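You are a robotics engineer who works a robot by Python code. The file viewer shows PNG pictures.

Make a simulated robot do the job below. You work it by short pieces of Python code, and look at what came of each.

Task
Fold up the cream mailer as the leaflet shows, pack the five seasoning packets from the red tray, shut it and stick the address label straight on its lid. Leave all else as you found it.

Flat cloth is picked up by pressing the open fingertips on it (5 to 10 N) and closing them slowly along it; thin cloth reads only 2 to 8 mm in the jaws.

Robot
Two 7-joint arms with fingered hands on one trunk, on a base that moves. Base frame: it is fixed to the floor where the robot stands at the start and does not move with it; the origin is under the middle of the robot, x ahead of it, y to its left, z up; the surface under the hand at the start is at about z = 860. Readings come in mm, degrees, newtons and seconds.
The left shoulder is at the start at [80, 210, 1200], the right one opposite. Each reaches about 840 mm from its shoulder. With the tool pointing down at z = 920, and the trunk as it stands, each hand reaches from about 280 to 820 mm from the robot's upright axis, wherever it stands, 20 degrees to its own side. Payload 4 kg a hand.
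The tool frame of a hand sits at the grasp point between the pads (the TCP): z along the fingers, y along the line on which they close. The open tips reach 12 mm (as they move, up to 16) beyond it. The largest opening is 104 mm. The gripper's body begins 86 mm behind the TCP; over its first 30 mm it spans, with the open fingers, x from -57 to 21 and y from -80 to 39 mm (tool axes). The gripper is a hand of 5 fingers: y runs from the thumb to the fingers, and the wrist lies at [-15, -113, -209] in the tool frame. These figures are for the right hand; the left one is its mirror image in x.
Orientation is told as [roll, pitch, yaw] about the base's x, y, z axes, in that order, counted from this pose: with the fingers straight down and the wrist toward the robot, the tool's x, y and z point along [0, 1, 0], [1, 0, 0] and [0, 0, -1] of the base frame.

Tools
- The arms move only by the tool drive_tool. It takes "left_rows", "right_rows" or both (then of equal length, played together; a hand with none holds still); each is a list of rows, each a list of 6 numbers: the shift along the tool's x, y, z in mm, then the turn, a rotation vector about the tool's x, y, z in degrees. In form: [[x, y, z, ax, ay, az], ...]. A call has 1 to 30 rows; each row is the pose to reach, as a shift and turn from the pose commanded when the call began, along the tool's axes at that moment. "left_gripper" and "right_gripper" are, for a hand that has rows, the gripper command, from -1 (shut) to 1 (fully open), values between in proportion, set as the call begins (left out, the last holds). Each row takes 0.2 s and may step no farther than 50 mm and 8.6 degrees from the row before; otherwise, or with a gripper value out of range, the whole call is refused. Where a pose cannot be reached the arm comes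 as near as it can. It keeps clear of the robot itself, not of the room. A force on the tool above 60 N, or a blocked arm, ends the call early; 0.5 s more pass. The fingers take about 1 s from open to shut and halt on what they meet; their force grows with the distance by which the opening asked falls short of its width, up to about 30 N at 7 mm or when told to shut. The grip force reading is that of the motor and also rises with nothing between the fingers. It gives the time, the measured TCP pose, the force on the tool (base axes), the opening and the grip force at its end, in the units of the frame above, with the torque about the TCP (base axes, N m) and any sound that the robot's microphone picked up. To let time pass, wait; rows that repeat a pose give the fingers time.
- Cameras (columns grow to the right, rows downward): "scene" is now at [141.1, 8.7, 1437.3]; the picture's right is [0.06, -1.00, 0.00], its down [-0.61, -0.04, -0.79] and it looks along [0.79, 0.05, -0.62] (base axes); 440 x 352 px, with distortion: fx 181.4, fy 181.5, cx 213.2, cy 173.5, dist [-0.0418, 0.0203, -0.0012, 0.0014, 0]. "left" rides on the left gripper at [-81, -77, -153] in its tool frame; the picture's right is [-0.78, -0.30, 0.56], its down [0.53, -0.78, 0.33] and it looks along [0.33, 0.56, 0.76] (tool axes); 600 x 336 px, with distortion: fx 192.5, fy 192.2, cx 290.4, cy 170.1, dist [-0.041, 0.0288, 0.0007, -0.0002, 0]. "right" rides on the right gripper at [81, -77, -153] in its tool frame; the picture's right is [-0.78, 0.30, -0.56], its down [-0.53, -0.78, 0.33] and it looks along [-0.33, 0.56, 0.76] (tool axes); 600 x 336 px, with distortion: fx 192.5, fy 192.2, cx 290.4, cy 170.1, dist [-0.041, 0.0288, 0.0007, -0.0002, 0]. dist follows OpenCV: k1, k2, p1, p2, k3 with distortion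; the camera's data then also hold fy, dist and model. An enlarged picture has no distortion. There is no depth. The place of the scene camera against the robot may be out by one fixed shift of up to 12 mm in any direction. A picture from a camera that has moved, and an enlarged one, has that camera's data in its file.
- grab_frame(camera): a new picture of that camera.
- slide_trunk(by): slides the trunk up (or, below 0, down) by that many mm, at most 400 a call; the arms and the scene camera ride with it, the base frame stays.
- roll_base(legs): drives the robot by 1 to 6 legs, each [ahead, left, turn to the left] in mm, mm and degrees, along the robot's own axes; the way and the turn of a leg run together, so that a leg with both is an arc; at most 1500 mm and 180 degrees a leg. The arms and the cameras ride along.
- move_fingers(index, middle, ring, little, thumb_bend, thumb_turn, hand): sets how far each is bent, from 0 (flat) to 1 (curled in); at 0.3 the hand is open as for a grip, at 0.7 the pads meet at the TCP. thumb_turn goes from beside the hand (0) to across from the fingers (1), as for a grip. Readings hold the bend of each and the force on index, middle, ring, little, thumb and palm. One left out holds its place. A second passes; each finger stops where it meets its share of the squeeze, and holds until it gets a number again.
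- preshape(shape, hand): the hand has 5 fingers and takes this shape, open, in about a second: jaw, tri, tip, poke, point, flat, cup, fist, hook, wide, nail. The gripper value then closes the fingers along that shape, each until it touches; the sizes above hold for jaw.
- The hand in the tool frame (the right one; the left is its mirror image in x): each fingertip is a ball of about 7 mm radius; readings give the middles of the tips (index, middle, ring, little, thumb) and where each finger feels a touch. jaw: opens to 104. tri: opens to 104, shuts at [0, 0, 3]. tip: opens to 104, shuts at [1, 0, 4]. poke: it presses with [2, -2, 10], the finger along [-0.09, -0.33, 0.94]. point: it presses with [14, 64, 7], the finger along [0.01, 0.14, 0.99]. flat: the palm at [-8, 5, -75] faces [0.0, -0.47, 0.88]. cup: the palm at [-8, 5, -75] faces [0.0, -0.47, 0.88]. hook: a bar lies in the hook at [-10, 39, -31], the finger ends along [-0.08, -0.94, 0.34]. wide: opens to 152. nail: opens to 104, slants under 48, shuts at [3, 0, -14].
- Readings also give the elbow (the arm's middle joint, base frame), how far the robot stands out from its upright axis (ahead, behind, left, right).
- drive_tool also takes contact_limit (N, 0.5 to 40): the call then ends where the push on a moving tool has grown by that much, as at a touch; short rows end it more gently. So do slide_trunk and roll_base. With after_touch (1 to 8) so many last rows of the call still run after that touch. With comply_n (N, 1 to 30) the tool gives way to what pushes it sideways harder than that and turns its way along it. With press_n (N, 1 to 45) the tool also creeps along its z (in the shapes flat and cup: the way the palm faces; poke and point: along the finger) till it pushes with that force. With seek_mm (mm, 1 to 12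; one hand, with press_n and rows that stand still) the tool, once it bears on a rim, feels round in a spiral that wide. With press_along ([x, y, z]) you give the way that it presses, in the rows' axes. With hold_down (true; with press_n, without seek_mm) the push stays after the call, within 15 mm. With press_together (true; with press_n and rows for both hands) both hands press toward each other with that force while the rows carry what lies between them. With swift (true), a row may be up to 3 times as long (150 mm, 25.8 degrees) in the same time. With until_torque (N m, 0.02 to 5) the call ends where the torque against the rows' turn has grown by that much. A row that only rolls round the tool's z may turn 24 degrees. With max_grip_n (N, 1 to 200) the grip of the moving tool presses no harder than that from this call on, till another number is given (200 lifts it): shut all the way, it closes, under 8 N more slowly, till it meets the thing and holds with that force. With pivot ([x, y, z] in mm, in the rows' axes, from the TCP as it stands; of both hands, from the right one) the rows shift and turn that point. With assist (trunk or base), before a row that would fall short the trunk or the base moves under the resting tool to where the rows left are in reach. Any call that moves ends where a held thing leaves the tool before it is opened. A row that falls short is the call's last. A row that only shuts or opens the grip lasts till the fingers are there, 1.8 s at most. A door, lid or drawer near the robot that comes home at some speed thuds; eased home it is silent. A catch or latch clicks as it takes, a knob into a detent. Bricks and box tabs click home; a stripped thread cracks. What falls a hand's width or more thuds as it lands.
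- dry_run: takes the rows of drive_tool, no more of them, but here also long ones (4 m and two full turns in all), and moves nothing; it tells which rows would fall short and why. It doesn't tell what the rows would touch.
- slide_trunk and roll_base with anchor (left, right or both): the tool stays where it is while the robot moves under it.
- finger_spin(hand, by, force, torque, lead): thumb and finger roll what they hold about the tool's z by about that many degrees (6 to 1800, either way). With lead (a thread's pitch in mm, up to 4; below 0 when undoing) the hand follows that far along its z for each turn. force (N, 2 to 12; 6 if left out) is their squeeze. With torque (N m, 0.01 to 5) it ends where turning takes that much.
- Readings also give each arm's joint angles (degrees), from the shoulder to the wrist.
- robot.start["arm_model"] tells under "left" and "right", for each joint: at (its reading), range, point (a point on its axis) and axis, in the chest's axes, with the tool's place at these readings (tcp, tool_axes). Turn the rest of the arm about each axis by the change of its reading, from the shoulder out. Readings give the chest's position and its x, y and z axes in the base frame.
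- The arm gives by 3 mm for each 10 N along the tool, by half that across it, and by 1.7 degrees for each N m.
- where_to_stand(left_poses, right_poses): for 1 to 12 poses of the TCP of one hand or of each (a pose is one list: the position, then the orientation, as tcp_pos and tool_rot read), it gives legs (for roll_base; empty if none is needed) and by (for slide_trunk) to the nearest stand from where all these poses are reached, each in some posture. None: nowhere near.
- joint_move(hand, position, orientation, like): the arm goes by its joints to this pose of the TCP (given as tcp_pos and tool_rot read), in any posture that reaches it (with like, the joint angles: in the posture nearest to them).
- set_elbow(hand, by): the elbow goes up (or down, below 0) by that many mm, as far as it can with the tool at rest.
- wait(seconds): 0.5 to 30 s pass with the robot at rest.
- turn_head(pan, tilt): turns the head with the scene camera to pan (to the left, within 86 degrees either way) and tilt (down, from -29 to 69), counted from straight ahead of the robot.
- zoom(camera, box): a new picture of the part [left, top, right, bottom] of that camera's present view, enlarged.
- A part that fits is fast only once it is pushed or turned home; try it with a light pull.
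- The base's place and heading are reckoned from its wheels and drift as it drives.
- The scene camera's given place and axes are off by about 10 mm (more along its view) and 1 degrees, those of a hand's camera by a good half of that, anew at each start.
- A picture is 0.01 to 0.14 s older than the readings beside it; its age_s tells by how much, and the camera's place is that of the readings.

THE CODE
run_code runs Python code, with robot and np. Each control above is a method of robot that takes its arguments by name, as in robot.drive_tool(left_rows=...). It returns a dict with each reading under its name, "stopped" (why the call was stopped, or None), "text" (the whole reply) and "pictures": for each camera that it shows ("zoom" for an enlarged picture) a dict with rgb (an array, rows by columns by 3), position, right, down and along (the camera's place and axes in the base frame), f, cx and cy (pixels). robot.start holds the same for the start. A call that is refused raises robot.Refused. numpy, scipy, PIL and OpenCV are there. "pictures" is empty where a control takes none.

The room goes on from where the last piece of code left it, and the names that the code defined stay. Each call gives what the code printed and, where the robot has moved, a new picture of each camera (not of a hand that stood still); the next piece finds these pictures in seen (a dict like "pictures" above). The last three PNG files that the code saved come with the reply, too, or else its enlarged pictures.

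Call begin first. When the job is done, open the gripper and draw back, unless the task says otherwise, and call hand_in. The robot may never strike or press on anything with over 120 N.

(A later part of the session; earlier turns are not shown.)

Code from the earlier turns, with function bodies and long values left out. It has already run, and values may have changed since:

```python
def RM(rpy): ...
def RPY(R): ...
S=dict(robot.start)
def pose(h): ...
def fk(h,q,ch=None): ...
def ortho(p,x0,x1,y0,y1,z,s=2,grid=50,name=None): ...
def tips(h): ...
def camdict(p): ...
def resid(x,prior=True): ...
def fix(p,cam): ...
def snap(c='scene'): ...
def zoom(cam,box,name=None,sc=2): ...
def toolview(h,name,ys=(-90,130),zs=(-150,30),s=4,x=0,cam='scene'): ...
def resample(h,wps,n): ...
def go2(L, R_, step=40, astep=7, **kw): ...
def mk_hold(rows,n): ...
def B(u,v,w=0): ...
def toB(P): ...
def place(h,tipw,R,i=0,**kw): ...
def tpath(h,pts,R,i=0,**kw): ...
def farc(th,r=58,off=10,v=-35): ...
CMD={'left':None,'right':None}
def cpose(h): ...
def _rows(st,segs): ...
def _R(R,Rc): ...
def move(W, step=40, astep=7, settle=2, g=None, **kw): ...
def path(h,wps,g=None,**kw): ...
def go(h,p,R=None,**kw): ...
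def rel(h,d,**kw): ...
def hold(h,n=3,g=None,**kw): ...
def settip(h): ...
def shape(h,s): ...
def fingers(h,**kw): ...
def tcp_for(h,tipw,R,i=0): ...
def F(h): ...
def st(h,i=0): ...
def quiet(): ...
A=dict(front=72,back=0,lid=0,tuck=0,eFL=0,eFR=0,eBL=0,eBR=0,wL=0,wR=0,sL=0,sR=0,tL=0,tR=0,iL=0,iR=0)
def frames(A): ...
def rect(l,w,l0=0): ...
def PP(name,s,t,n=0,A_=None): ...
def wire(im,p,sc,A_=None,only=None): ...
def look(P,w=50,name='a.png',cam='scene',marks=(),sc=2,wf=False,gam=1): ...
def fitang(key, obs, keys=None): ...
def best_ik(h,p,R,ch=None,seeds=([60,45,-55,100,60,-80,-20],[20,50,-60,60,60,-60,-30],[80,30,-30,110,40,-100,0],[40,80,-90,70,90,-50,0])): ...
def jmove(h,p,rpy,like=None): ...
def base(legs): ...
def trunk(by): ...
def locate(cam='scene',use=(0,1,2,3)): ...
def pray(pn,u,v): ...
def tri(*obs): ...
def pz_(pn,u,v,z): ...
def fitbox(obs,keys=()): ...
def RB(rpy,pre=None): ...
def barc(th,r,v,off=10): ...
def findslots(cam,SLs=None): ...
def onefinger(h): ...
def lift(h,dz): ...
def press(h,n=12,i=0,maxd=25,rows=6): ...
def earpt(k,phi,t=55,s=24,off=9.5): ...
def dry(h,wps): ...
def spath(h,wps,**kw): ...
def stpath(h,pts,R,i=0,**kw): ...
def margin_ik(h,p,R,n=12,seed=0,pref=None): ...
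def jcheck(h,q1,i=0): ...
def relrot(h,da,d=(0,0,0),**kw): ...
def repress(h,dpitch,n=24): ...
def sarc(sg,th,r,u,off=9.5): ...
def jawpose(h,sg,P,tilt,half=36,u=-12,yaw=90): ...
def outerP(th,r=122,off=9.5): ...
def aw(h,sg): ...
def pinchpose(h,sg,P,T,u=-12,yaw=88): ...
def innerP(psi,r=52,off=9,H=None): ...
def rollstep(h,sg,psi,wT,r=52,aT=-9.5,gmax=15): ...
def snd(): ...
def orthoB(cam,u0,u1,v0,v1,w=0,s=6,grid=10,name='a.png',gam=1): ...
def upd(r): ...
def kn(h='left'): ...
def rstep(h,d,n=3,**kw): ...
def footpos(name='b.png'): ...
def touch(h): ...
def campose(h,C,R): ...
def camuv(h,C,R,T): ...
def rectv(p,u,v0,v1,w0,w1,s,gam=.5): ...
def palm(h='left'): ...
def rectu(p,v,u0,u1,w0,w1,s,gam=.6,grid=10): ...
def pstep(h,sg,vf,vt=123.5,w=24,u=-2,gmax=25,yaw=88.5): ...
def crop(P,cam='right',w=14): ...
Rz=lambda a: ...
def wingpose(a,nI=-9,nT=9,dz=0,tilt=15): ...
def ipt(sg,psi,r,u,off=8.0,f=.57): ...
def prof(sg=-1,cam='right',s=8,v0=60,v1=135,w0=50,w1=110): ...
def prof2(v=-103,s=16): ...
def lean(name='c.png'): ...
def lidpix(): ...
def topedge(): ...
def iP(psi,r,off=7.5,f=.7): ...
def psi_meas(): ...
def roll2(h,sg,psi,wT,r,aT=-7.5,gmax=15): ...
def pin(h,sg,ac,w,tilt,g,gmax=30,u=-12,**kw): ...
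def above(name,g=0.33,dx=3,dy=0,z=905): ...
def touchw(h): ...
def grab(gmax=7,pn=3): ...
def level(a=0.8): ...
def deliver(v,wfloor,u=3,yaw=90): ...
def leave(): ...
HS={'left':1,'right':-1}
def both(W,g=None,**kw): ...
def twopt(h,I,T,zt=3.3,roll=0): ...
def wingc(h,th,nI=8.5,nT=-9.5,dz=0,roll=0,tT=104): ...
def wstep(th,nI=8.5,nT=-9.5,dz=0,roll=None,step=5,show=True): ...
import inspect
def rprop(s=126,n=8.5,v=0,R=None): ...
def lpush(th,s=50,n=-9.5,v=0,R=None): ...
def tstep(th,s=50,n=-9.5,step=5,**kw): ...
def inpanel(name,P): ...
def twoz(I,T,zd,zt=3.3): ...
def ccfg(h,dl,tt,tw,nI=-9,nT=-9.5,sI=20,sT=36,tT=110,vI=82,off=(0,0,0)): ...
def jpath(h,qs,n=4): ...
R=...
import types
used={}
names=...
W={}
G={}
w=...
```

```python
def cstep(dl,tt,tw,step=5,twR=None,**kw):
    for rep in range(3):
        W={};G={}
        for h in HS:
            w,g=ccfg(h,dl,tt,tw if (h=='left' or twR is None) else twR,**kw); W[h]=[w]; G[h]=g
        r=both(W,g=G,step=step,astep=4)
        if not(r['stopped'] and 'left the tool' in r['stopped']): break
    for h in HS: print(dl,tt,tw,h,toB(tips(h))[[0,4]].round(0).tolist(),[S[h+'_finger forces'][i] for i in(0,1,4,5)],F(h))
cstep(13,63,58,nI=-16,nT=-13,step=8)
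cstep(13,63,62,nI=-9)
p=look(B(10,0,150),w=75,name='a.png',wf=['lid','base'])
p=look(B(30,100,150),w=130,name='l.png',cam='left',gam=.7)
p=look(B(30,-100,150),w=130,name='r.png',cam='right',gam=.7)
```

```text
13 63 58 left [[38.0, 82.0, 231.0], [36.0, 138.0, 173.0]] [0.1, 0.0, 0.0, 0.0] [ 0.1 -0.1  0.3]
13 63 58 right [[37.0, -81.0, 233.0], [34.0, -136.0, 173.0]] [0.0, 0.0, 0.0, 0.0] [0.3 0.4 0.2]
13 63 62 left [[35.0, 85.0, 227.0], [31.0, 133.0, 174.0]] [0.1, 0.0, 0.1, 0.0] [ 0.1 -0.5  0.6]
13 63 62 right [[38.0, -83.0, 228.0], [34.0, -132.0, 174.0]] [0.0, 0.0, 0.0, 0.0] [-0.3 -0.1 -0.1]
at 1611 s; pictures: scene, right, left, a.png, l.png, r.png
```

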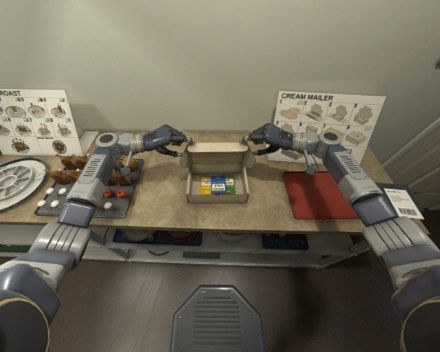

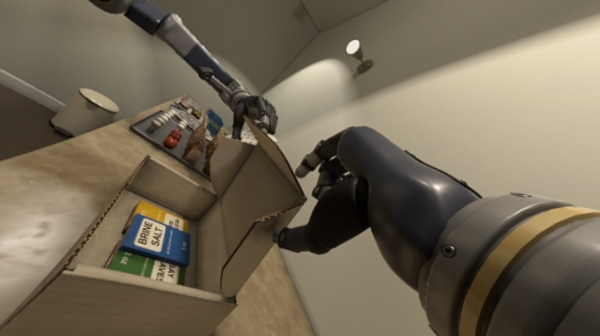

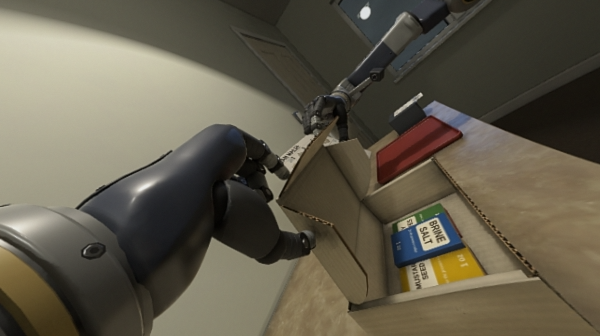

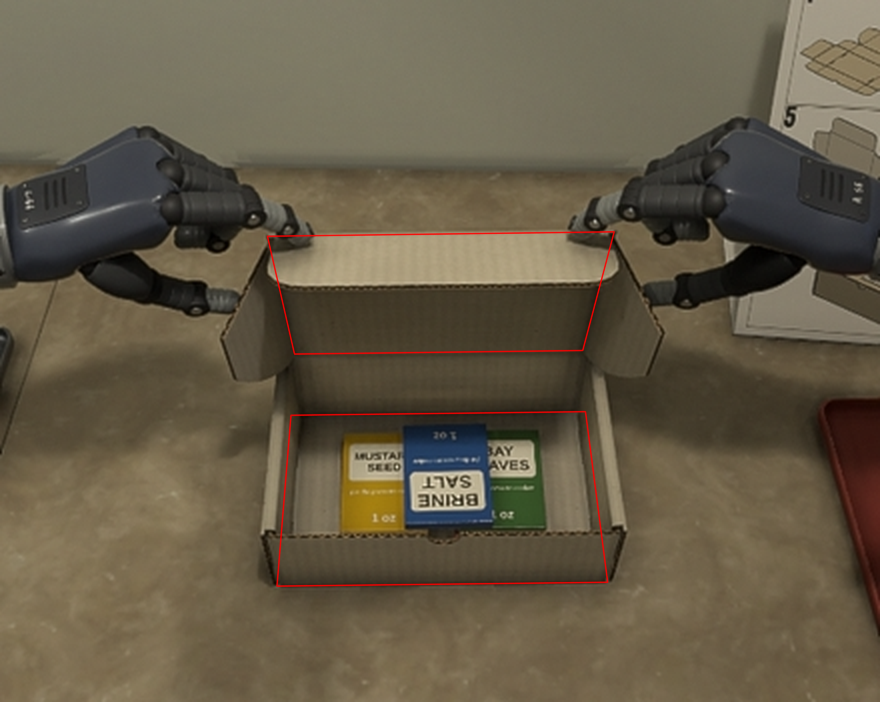

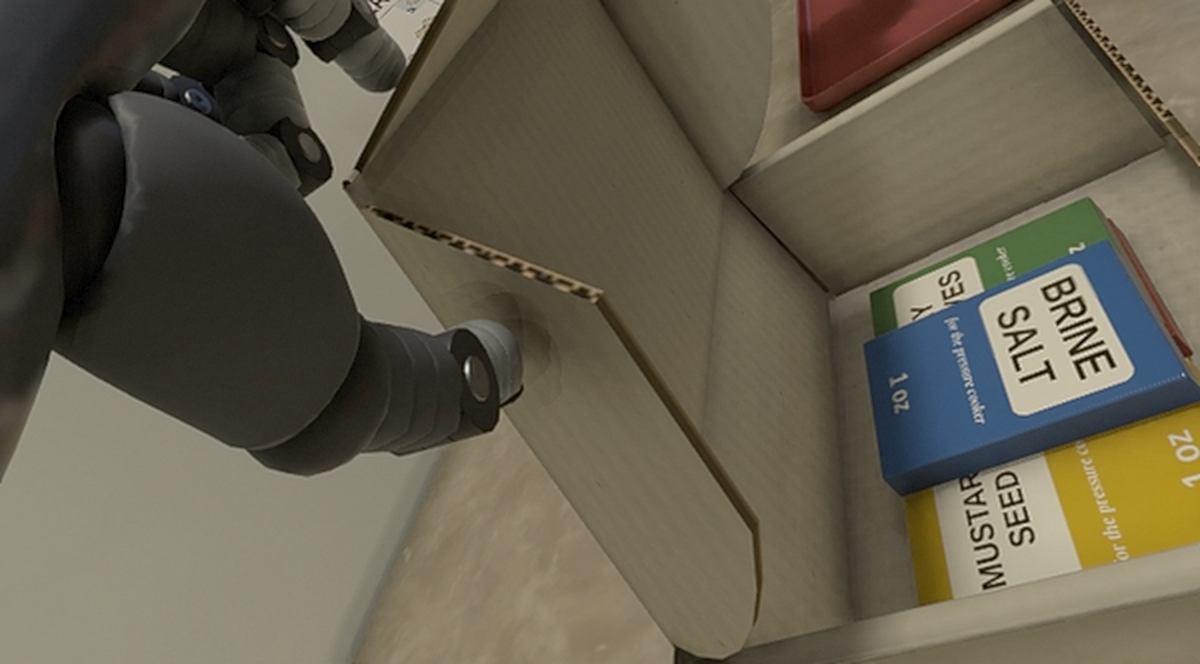

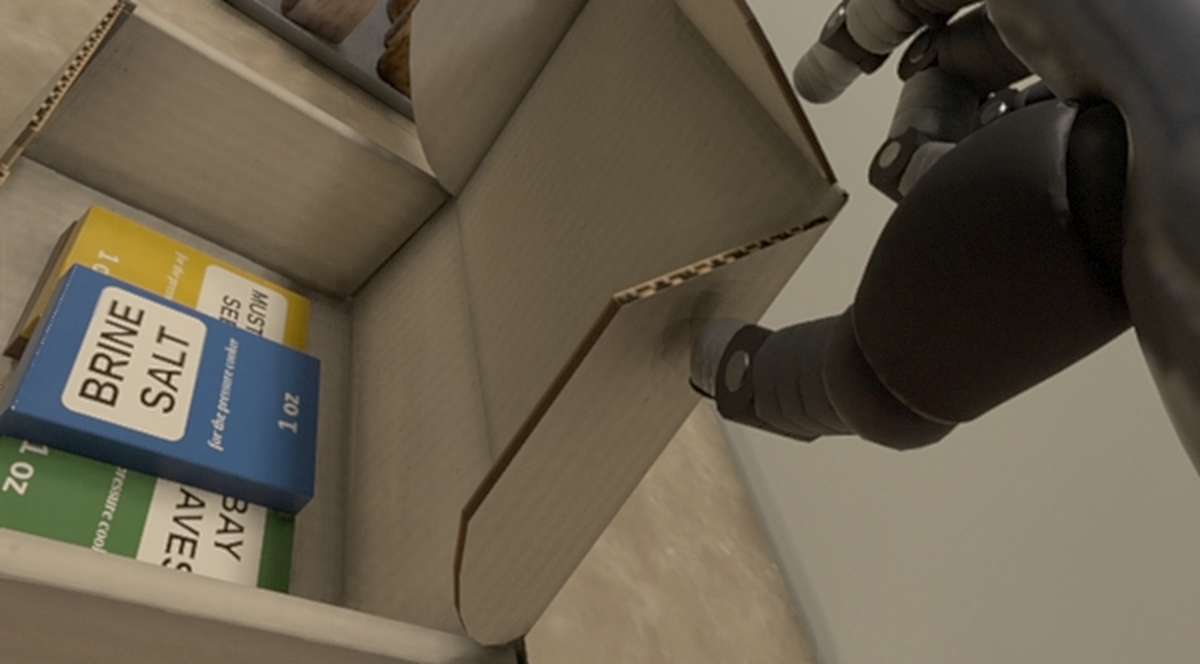

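```python
cstep(13,66,70,nI=-7,nT=-8.5)
cstep(13,66,80,nI=-7,nT=-8.5)
cstep(13,66,92,nI=-7,nT=-8.5)
p=look(B(10,0,150),w=75,name='a.png',wf=['base'])
p=look(B(60,-105,75),w=50,name='l.png',cam='left',gam=.7)
p=look(B(60,105,75),w=50,name='r.png',cam='right',gam=.7)
```

```text
13 66 70 left [[32.0, 80.0, 223.0], [25.0, 126.0, 170.0]] [0.2, 0.0, 0.3, 0.0] [0.2 0.6 0.6]
13 66 70 right [[32.0, -81.0, 224.0], [25.0, -126.0, 172.0]] [0.0, 0.1, 0.2, 0.1] [-0.2 -0.3  0.2]
13 66 80 left [[32.0, 85.0, 219.0], [24.0, 115.0, 179.0]] [2.4, 0.1, 1.7, 0.1] [-0.8  1.8  2.9]
13 66 80 right [[34.0, -82.0, 224.0], [24.0, -122.0, 170.0]] [0.1, 0.0, 0.6, 0.0] [ 0.4 -0.6  0.3]
13 66 92 left [[34.0, 82.0, 222.0], [24.0, 113.0, 170.0]] [0.1, 0.0, 2.4, 0.0] [0.5 2.5 1.4]
13 66 92 right [[32.0, -82.0, 224.0], [20.0, -116.0, 165.0]] [0.0, 0.1, 1.3, 0.0] [ 0.1 -1.8  1.2]
at 1615 s; pictures: scene, right, left, a.png, l.png, r.png
```

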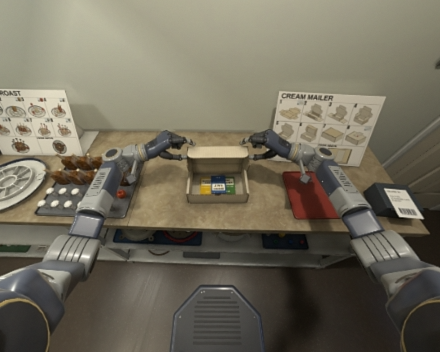

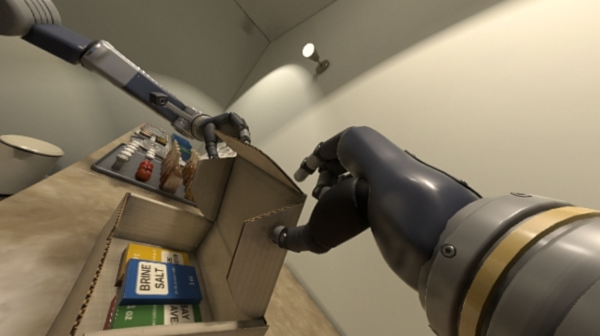

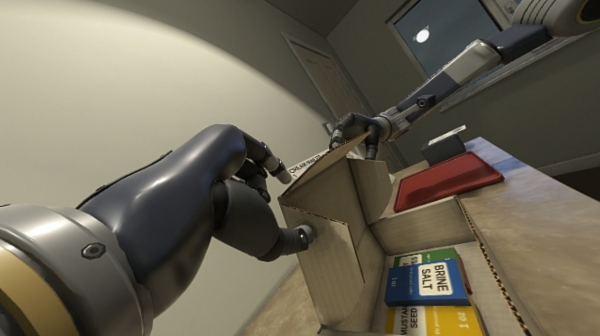

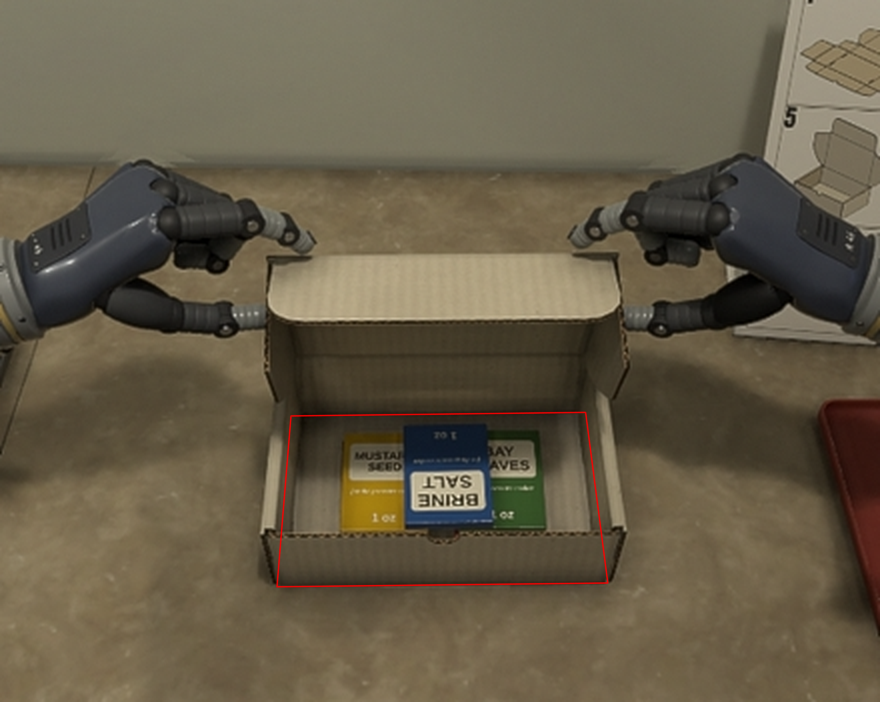

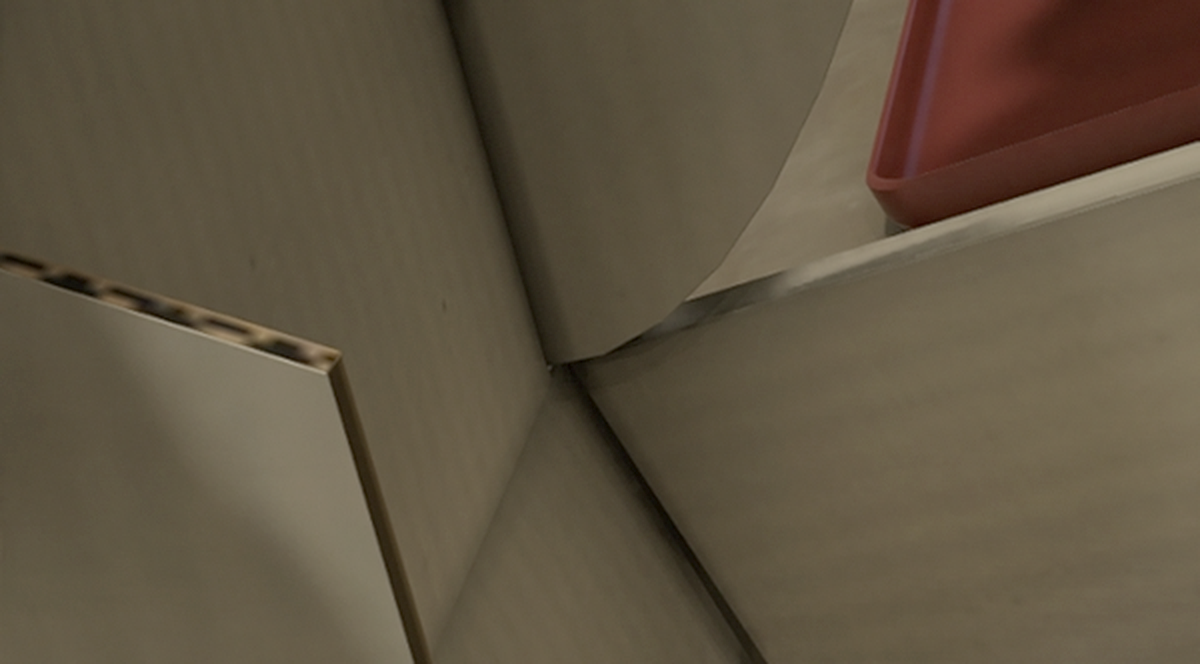

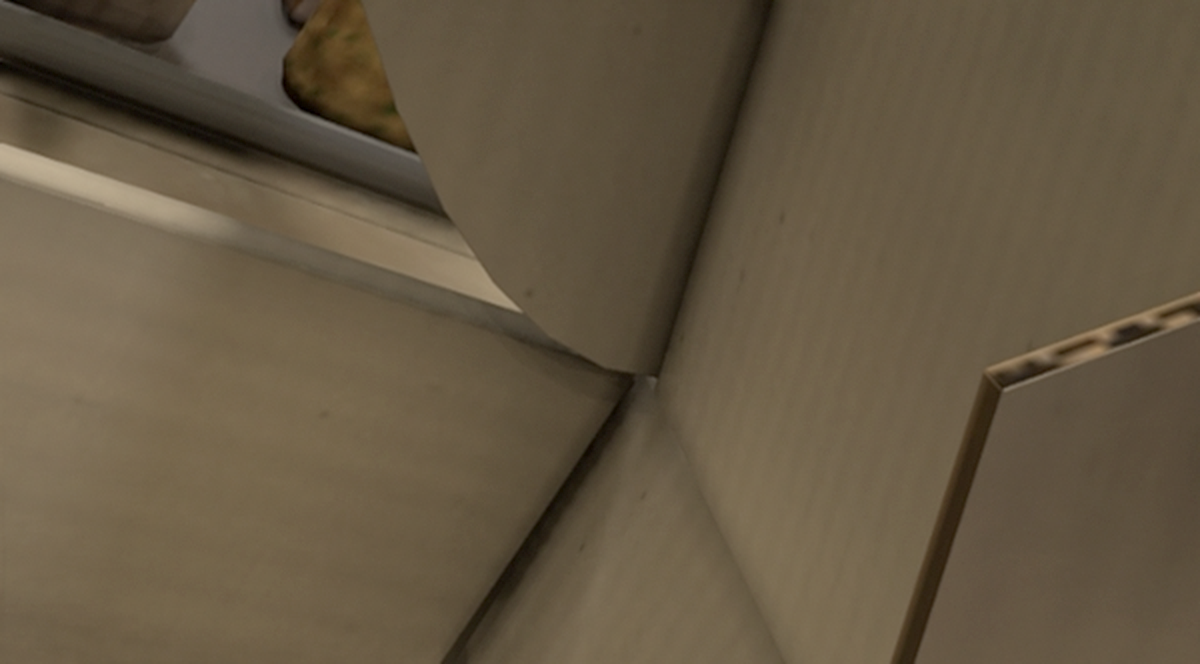

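```python
A.update(lid=20,wL=88,wR=86)
fitang(['lid','tuck','wL','wR'],[('a','wL',63,117,266,358),('a','wL',63,65,275,398),('a','wR',63,117,627,355),('a','wR',63,65,615,395),('a','tuck',64,0,445,321),('a','lid',145.5,106,268,259),('a','lid',145.5,-106,617,257),('l','wL',63,117,336,363),('r','wR',63,117,993,380)])
for h,k in(('left','wL'),('right','wR')): print(inpanel('tuck',tips(h)[0]),inpanel(k,tips(h)[4]))
p=look(B(10,0,150),w=75,name='a.png',wf=True)
```

```text
{'lid': 19.8, 'tuck': 60.4, 'wL': 89.8, 'wR': 83.8} res [ 3.7 17.2  5.8  6.4 -1.7 15.3 -3.8  4.9 -1.6 -0.  -2.3  2.  -0.8 -0.4  0.1  2.1  4.8 -2.8]
[  2.7  82.1 -13.3] [ 20.9 111.9  -7.6]
[  5.4 -81.9 -14.7] [ 27.5 108.6  -7.9]
at 1615 s; pictures: a.png
```

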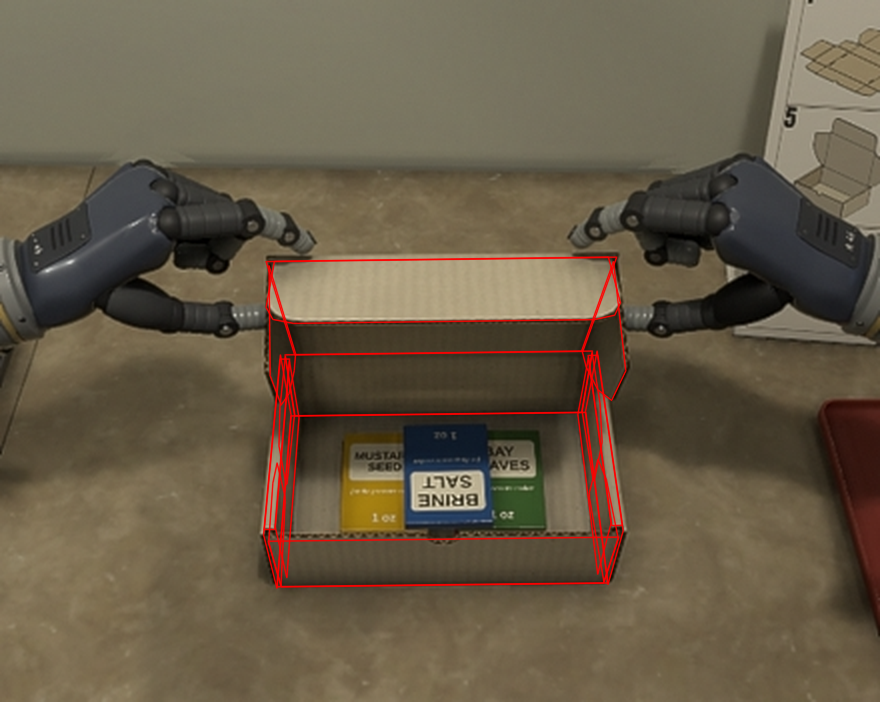

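```python
kw=dict(nI=-8,nT=-8.5,sT=25,tT=110,sI=17)
cstep(19.5,62,92,twR=98,**kw)
cstep(23,64,93,twR=99,**kw)
p=look(B(10,0,150),w=75,name='a.png',wf=['base'])
p=look(B(60,-105,75),w=50,name='l.png',cam='left',gam=.7)
p=look(B(60,105,75),w=50,name='r.png',cam='right',gam=.7)
```

```text
19.5 62 92 left [[17.0, 81.0, 219.0], [18.0, 112.0, 167.0]] [0.1, 0.0, 2.7, 0.1] [-0.4  3.1  0.2]
19.5 62 92 right [[20.0, -87.0, 213.0], [22.0, -110.0, 173.0]] [2.6, 0.0, 2.3, 0.0] [-1.3 -3.3  4.6]
23 64 93 left [[10.0, 82.0, 215.0], [15.0, 113.0, 165.0]] [0.5, 0.0, 1.8, 0.1] [0.2 2.6 0.9]
23 64 93 right [[10.0, -83.0, 214.0], [15.0, -112.0, 163.0]] [0.3, 0.0, 2.1, 0.1] [ 0.2 -2.   1.5]
at 1618 s; pictures: scene, right, left, a.png, l.png, r.png
```

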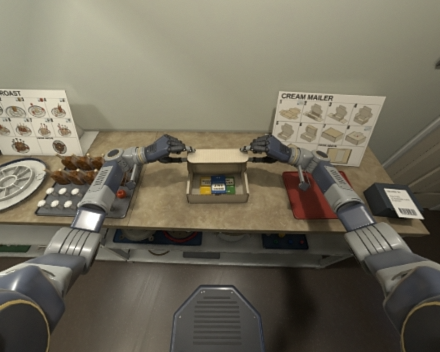

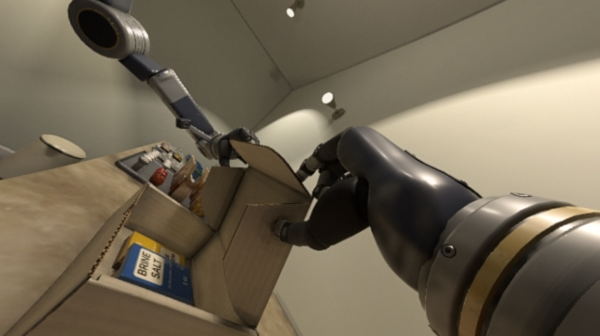

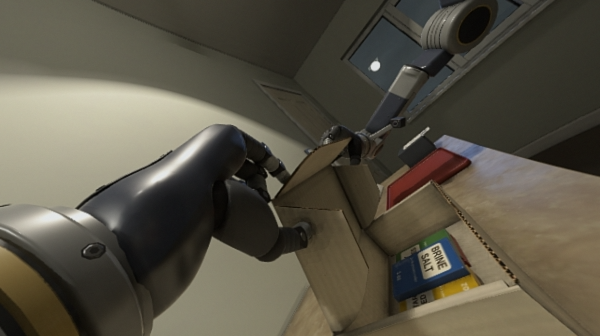

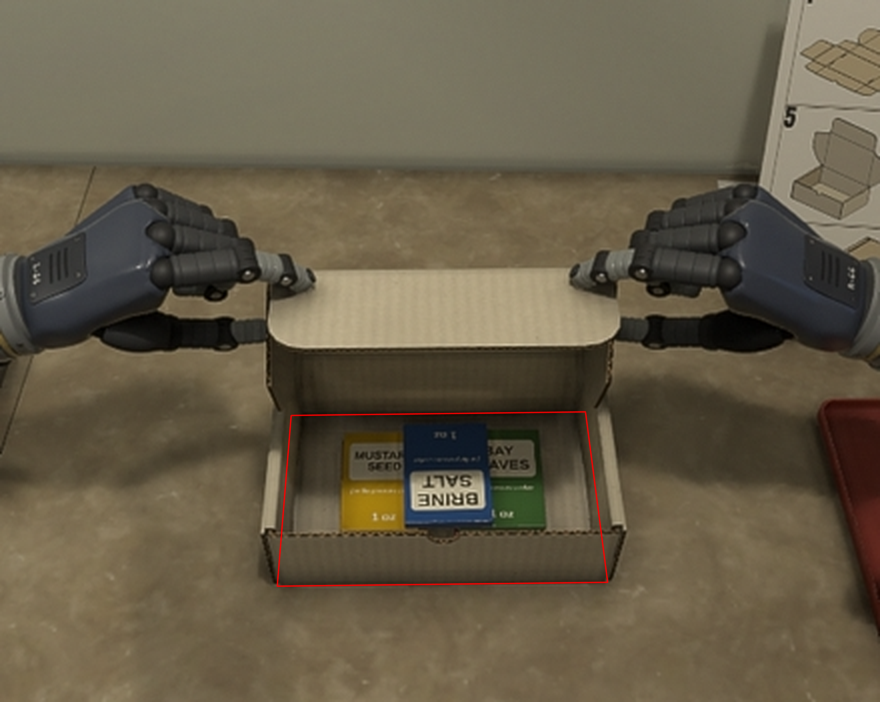

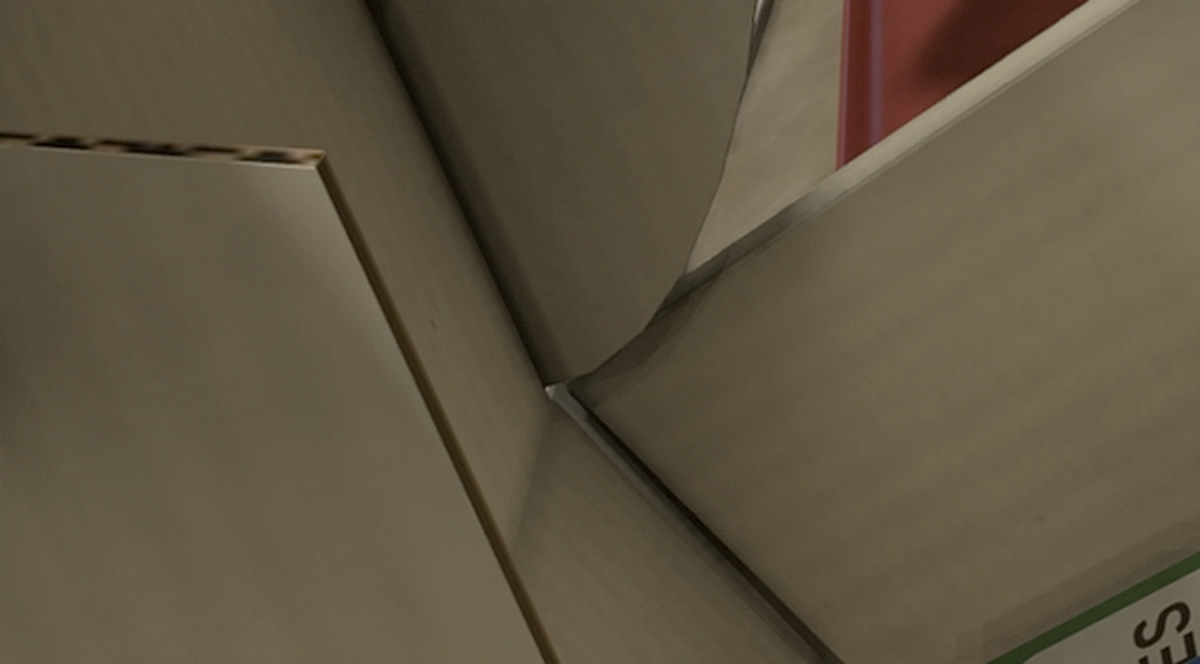

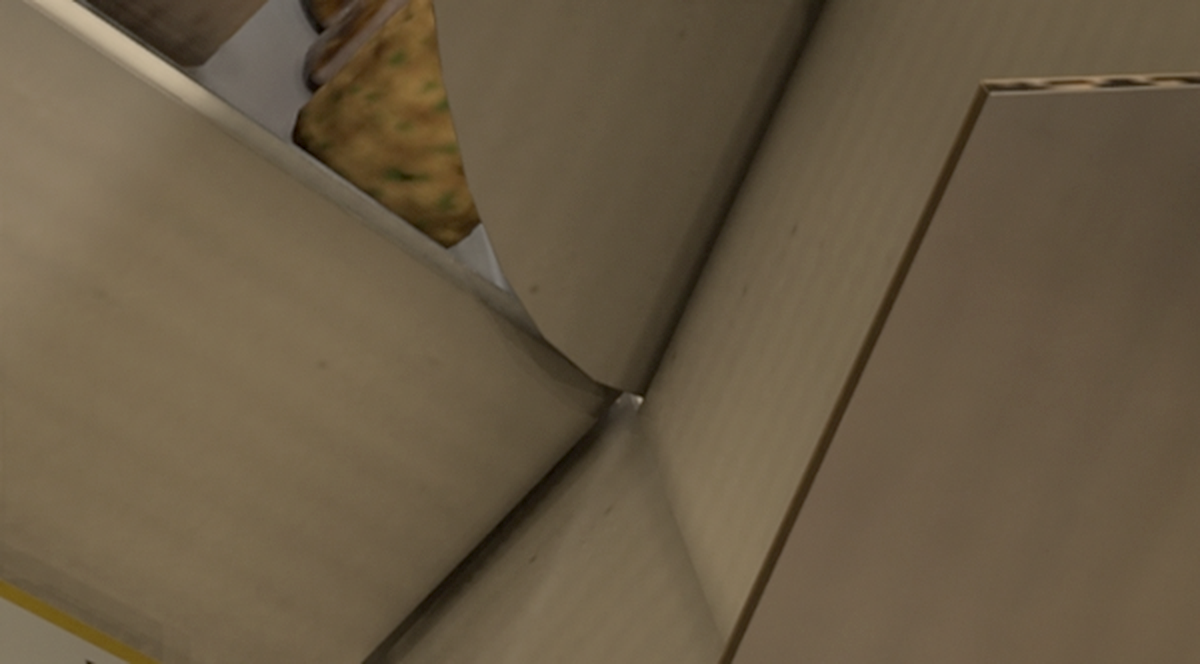

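```python
cstep(27,66,93,twR=97,**kw)
cstep(31,67,93,twR=97,**kw)
cstep(36,68,93,twR=96,**kw)
print(fk('left',np.array(S['left_joint angles']))[2][3:].round(0),S['left_joint angles'],S['right_joint angles'])
p=look(B(10,0,150),w=110,name='a.png',wf=['base'])
p=look(B(40,-105,75),w=50,name='l.png',cam='left',gam=.7)
p=look(B(30,160,105),w=90,name='r.png',cam='right',gam=.7)
```

```text
27 66 93 left [[-1.0, 82.0, 209.0], [8.0, 112.0, 159.0]] [0.4, 0.1, 1.8, 0.0] [-0.6  2.3  1.5]
27 66 93 right [[0.0, -80.0, 208.0], [8.0, -108.0, 159.0]] [3.6, 0.0, 2.4, 0.0] [ 0.4 -2.   1.5]
31 67 93 left [[-9.0, 82.0, 202.0], [3.0, 112.0, 154.0]] [0.5, 0.0, 2.5, 0.1] [-1.1  2.4  1.5]
31 67 93 right [[-11.0, -82.0, 202.0], [0.0, -111.0, 153.0]] [1.6, 0.1, 1.9, 0.0] [-0.5 -2.3  2.9]
36 68 93 left [[-23.0, 81.0, 195.0], [-6.0, 112.0, 148.0]] [0.7, 0.1, 2.6, 0.0] [-0.5  3.   1.6]
36 68 93 right [[-21.0, -82.0, 195.0], [-5.0, -112.0, 147.0]] [1.4, 0.0, 2.3, 0.0] [-0.8 -2.8  2.1]
[[ 460.  869. 1091.]
 [ 558.  867. 1088.]
 [ 757.  883. 1046.]
 [ 759.  813. 1054.]] [33.0, 42.4, -44.3, 43.2, 125.3, -93.7, -123.3] [35.7, 45.6, -55.9, 40.5, 136.5, -92.6, -128.0]
at 1622 s; pictures: scene, right, left, a.png, l.png, r.png
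```

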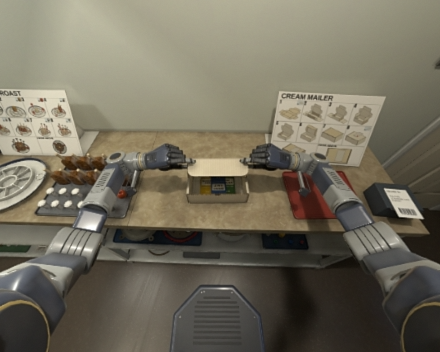

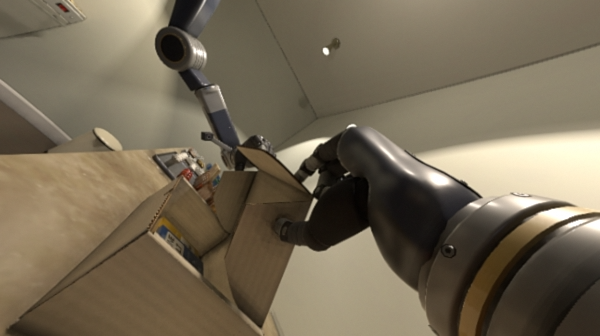

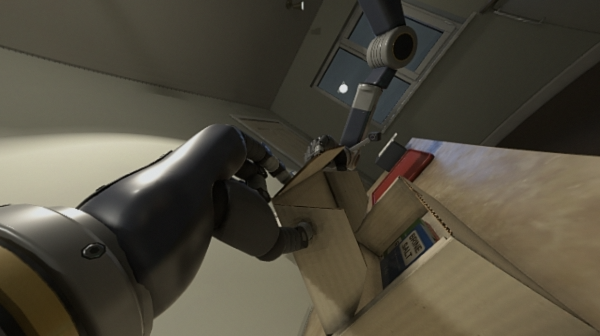

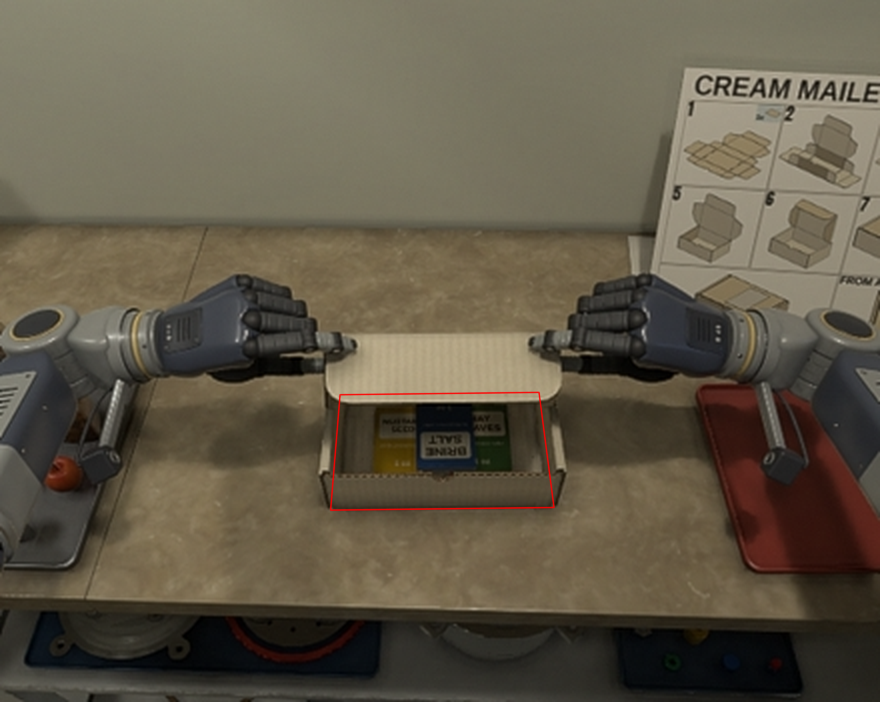

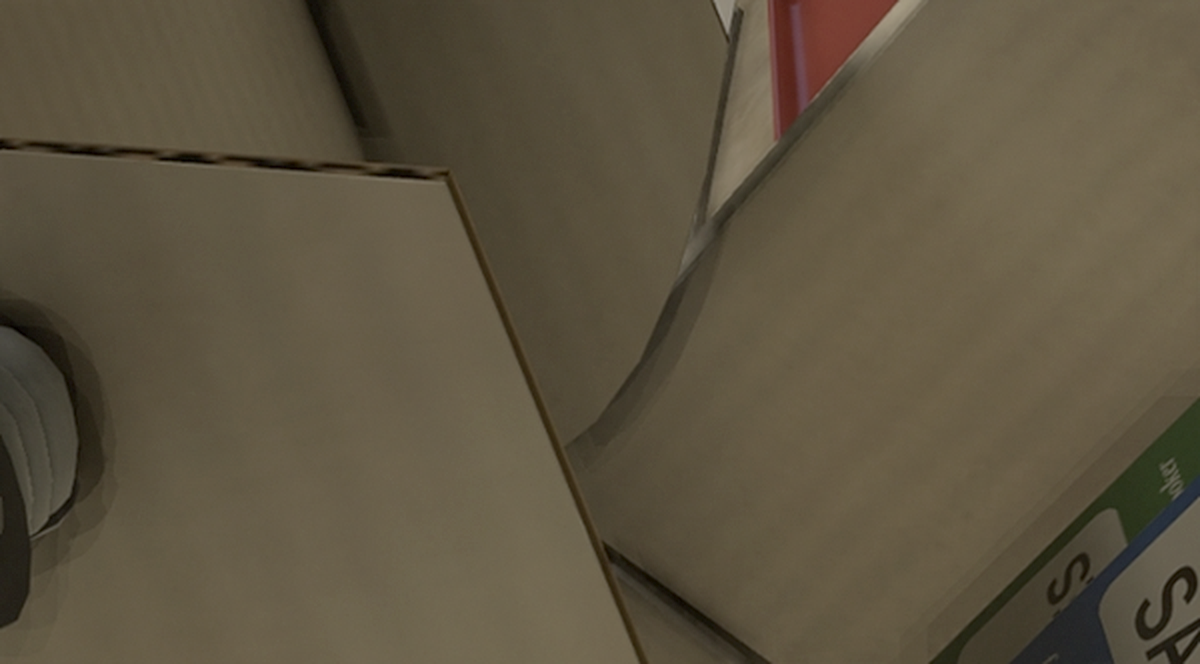

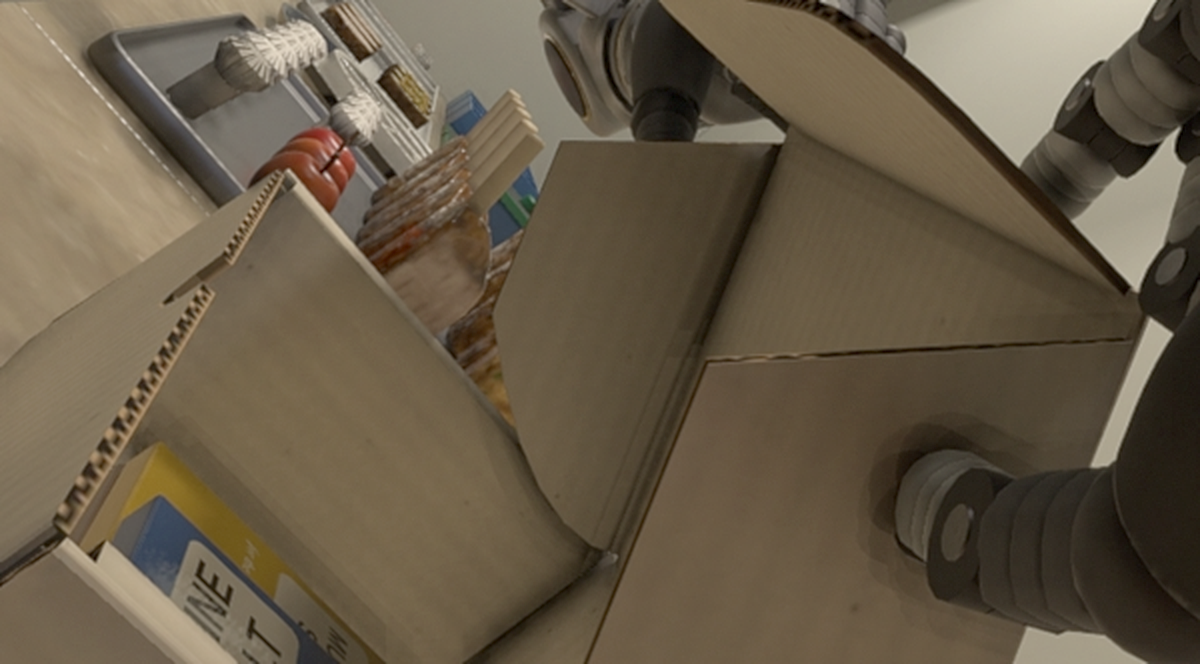

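```python
cstep(43,69,92,twR=93,**kw)
kw2=dict(kw); kw2['nT']=-22
cstep(43,69,90,**kw2)
p=look(B(10,0,150),w=75,name='a.png',wf=['base'])
p=look(B(30,160,105),w=110,name='r.png',cam='right',gam=.7)
p=look(B(30,-160,105),w=110,name='l.png',cam='left',gam=.7)
```

```text
43 69 92 left [[-35.0, 84.0, 182.0], [-13.0, 114.0, 138.0]] [1.0, 0.0, 1.2, 0.0] [-0.7  1.4  1.1]
43 69 92 right [[-35.0, -81.0, 180.0], [-13.0, -111.0, 136.0]] [4.0, 0.0, 2.4, 0.1] [-1.5 -1.6  2.8]
43 69 90 left [[-36.0, 82.0, 181.0], [-14.0, 128.0, 136.0]] [1.2, 0.0, 0.1, 0.1] [-0.5  0.1  0.5]
43 69 90 right [[-35.0, -81.0, 181.0], [-13.0, -125.0, 138.0]] [1.6, 0.0, 0.0, 0.0] [-0.3 -0.4  1.5]
at 1625 s; pictures: scene, right, left, a.png, r.png, l.png
```

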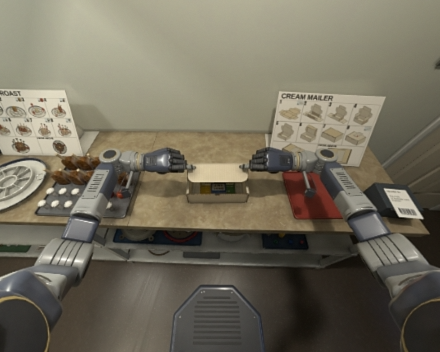

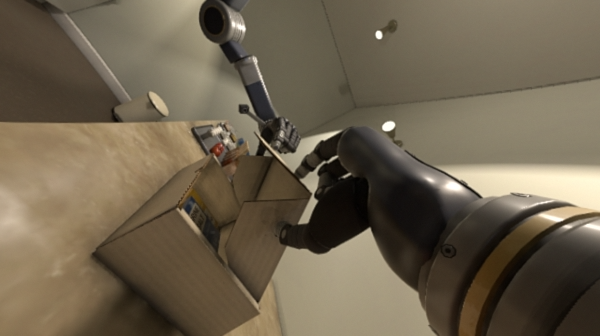

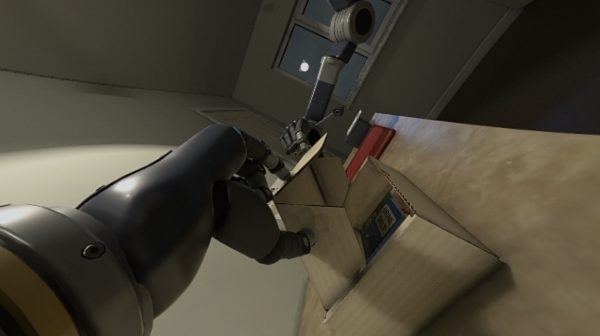

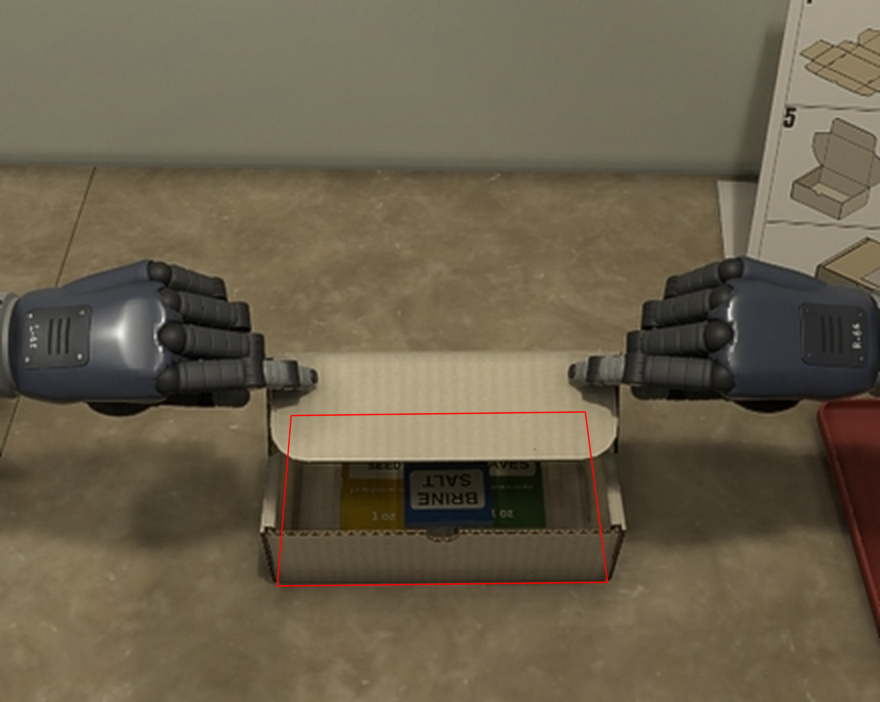

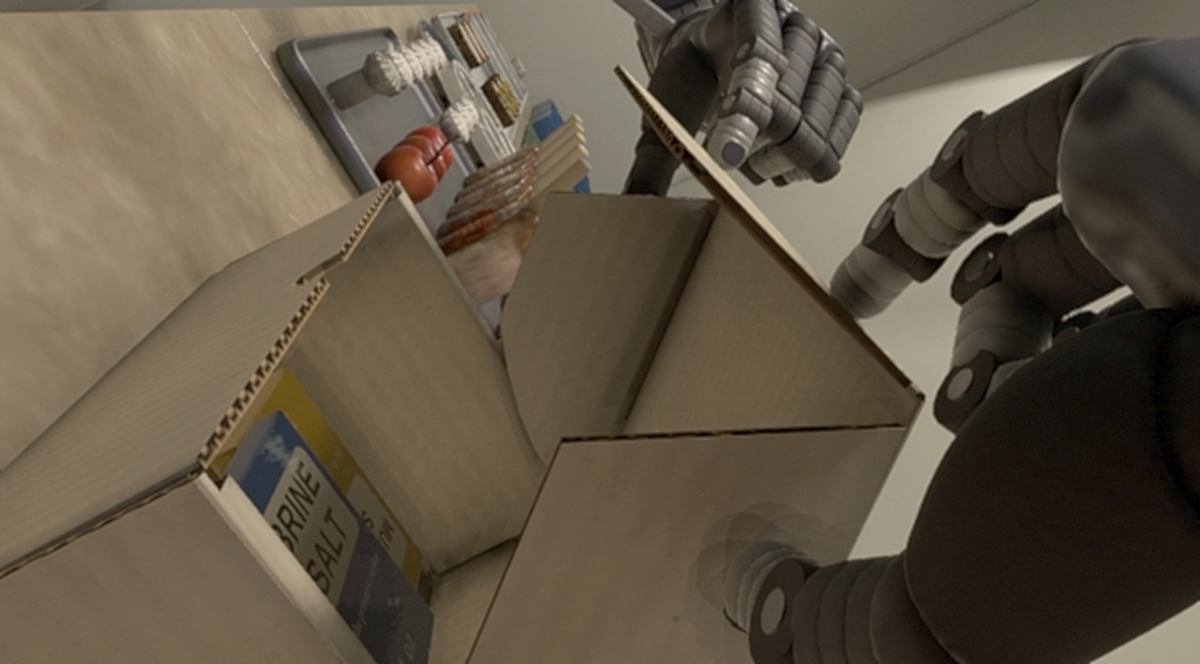

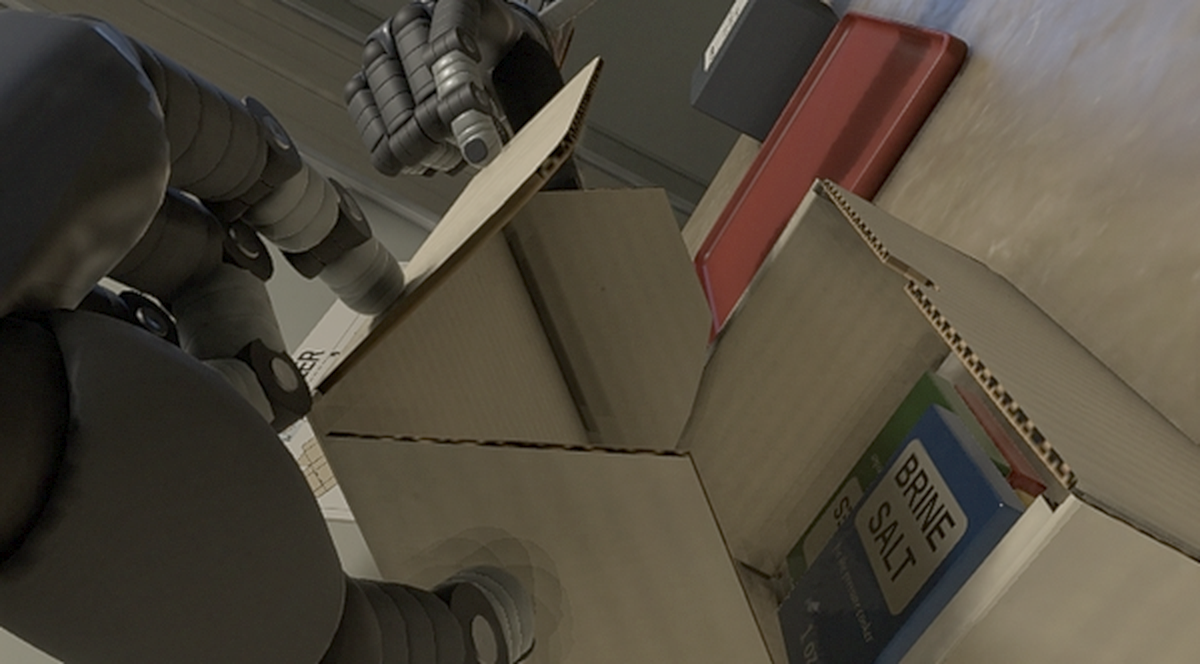

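```python
def istep(dl,tt,dT,sI=17,nI=-8,vI=82,step=5):
    W={};G={}
    for h in HS:
        sg=HS[h]; I=PP('tuck',sI,sg*vI,nI,{'lid':dl,'tuck':tt})
        w,g=twoz(I,I+np.array(dT)*[1,sg,1],[.25,-sg*.85,-.45]); W[h]=[w]; G[h]=g
    r=both(W,g=G,step=step,astep=4)
    for h in HS: print(dl,tt,h,toB(tips(h))[[0,4]].round(0).tolist(),[S[h+'_finger forces'][i] for i in(0,1,4,5)],F(h))
istep(48,69,(15,52,-40)); istep(54,69,(8,57,-35)); istep(60,69,(2,60,-31))
p=look(B(10,0,100),w=75,name='a.png',wf=['base'])
p=look(B(-30,60,105),w=130,name='r.png',cam='right',gam=.7)
```

```text
48 69 left [[-46.0, 84.0, 170.0], [-30.0, 135.0, 130.0]] [0.8, 0.1, 0.0, 0.0] [-0.6  0.6  1.1]
48 69 right [[-45.0, -84.0, 171.0], [-32.0, -134.0, 134.0]] [1.7, 0.1, 0.0, 0.1] [-0.5  0.7  1.8]
54 69 left [[-53.0, 81.0, 157.0], [-45.0, 137.0, 123.0]] [0.7, 0.0, 0.0, 0.0] [-0.4 -0.4  0.5]
54 69 right [[-55.0, -82.0, 157.0], [-49.0, -139.0, 125.0]] [1.9, 0.0, 0.0, 0.1] [-0.6 -0.3  1.3]
60 69 left [[-65.0, 83.0, 142.0], [-61.0, 142.0, 111.0]] [0.0, 0.0, 0.0, 0.0] [-0.2  0.1 -0.1]
60 69 right [[-63.0, -81.0, 143.0], [-63.0, -141.0, 114.0]] [3.3, 0.0, 0.0, 0.1] [-0.9  0.5  2.4]
at 1631 s; pictures: scene, right, left, a.png, r.png
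```

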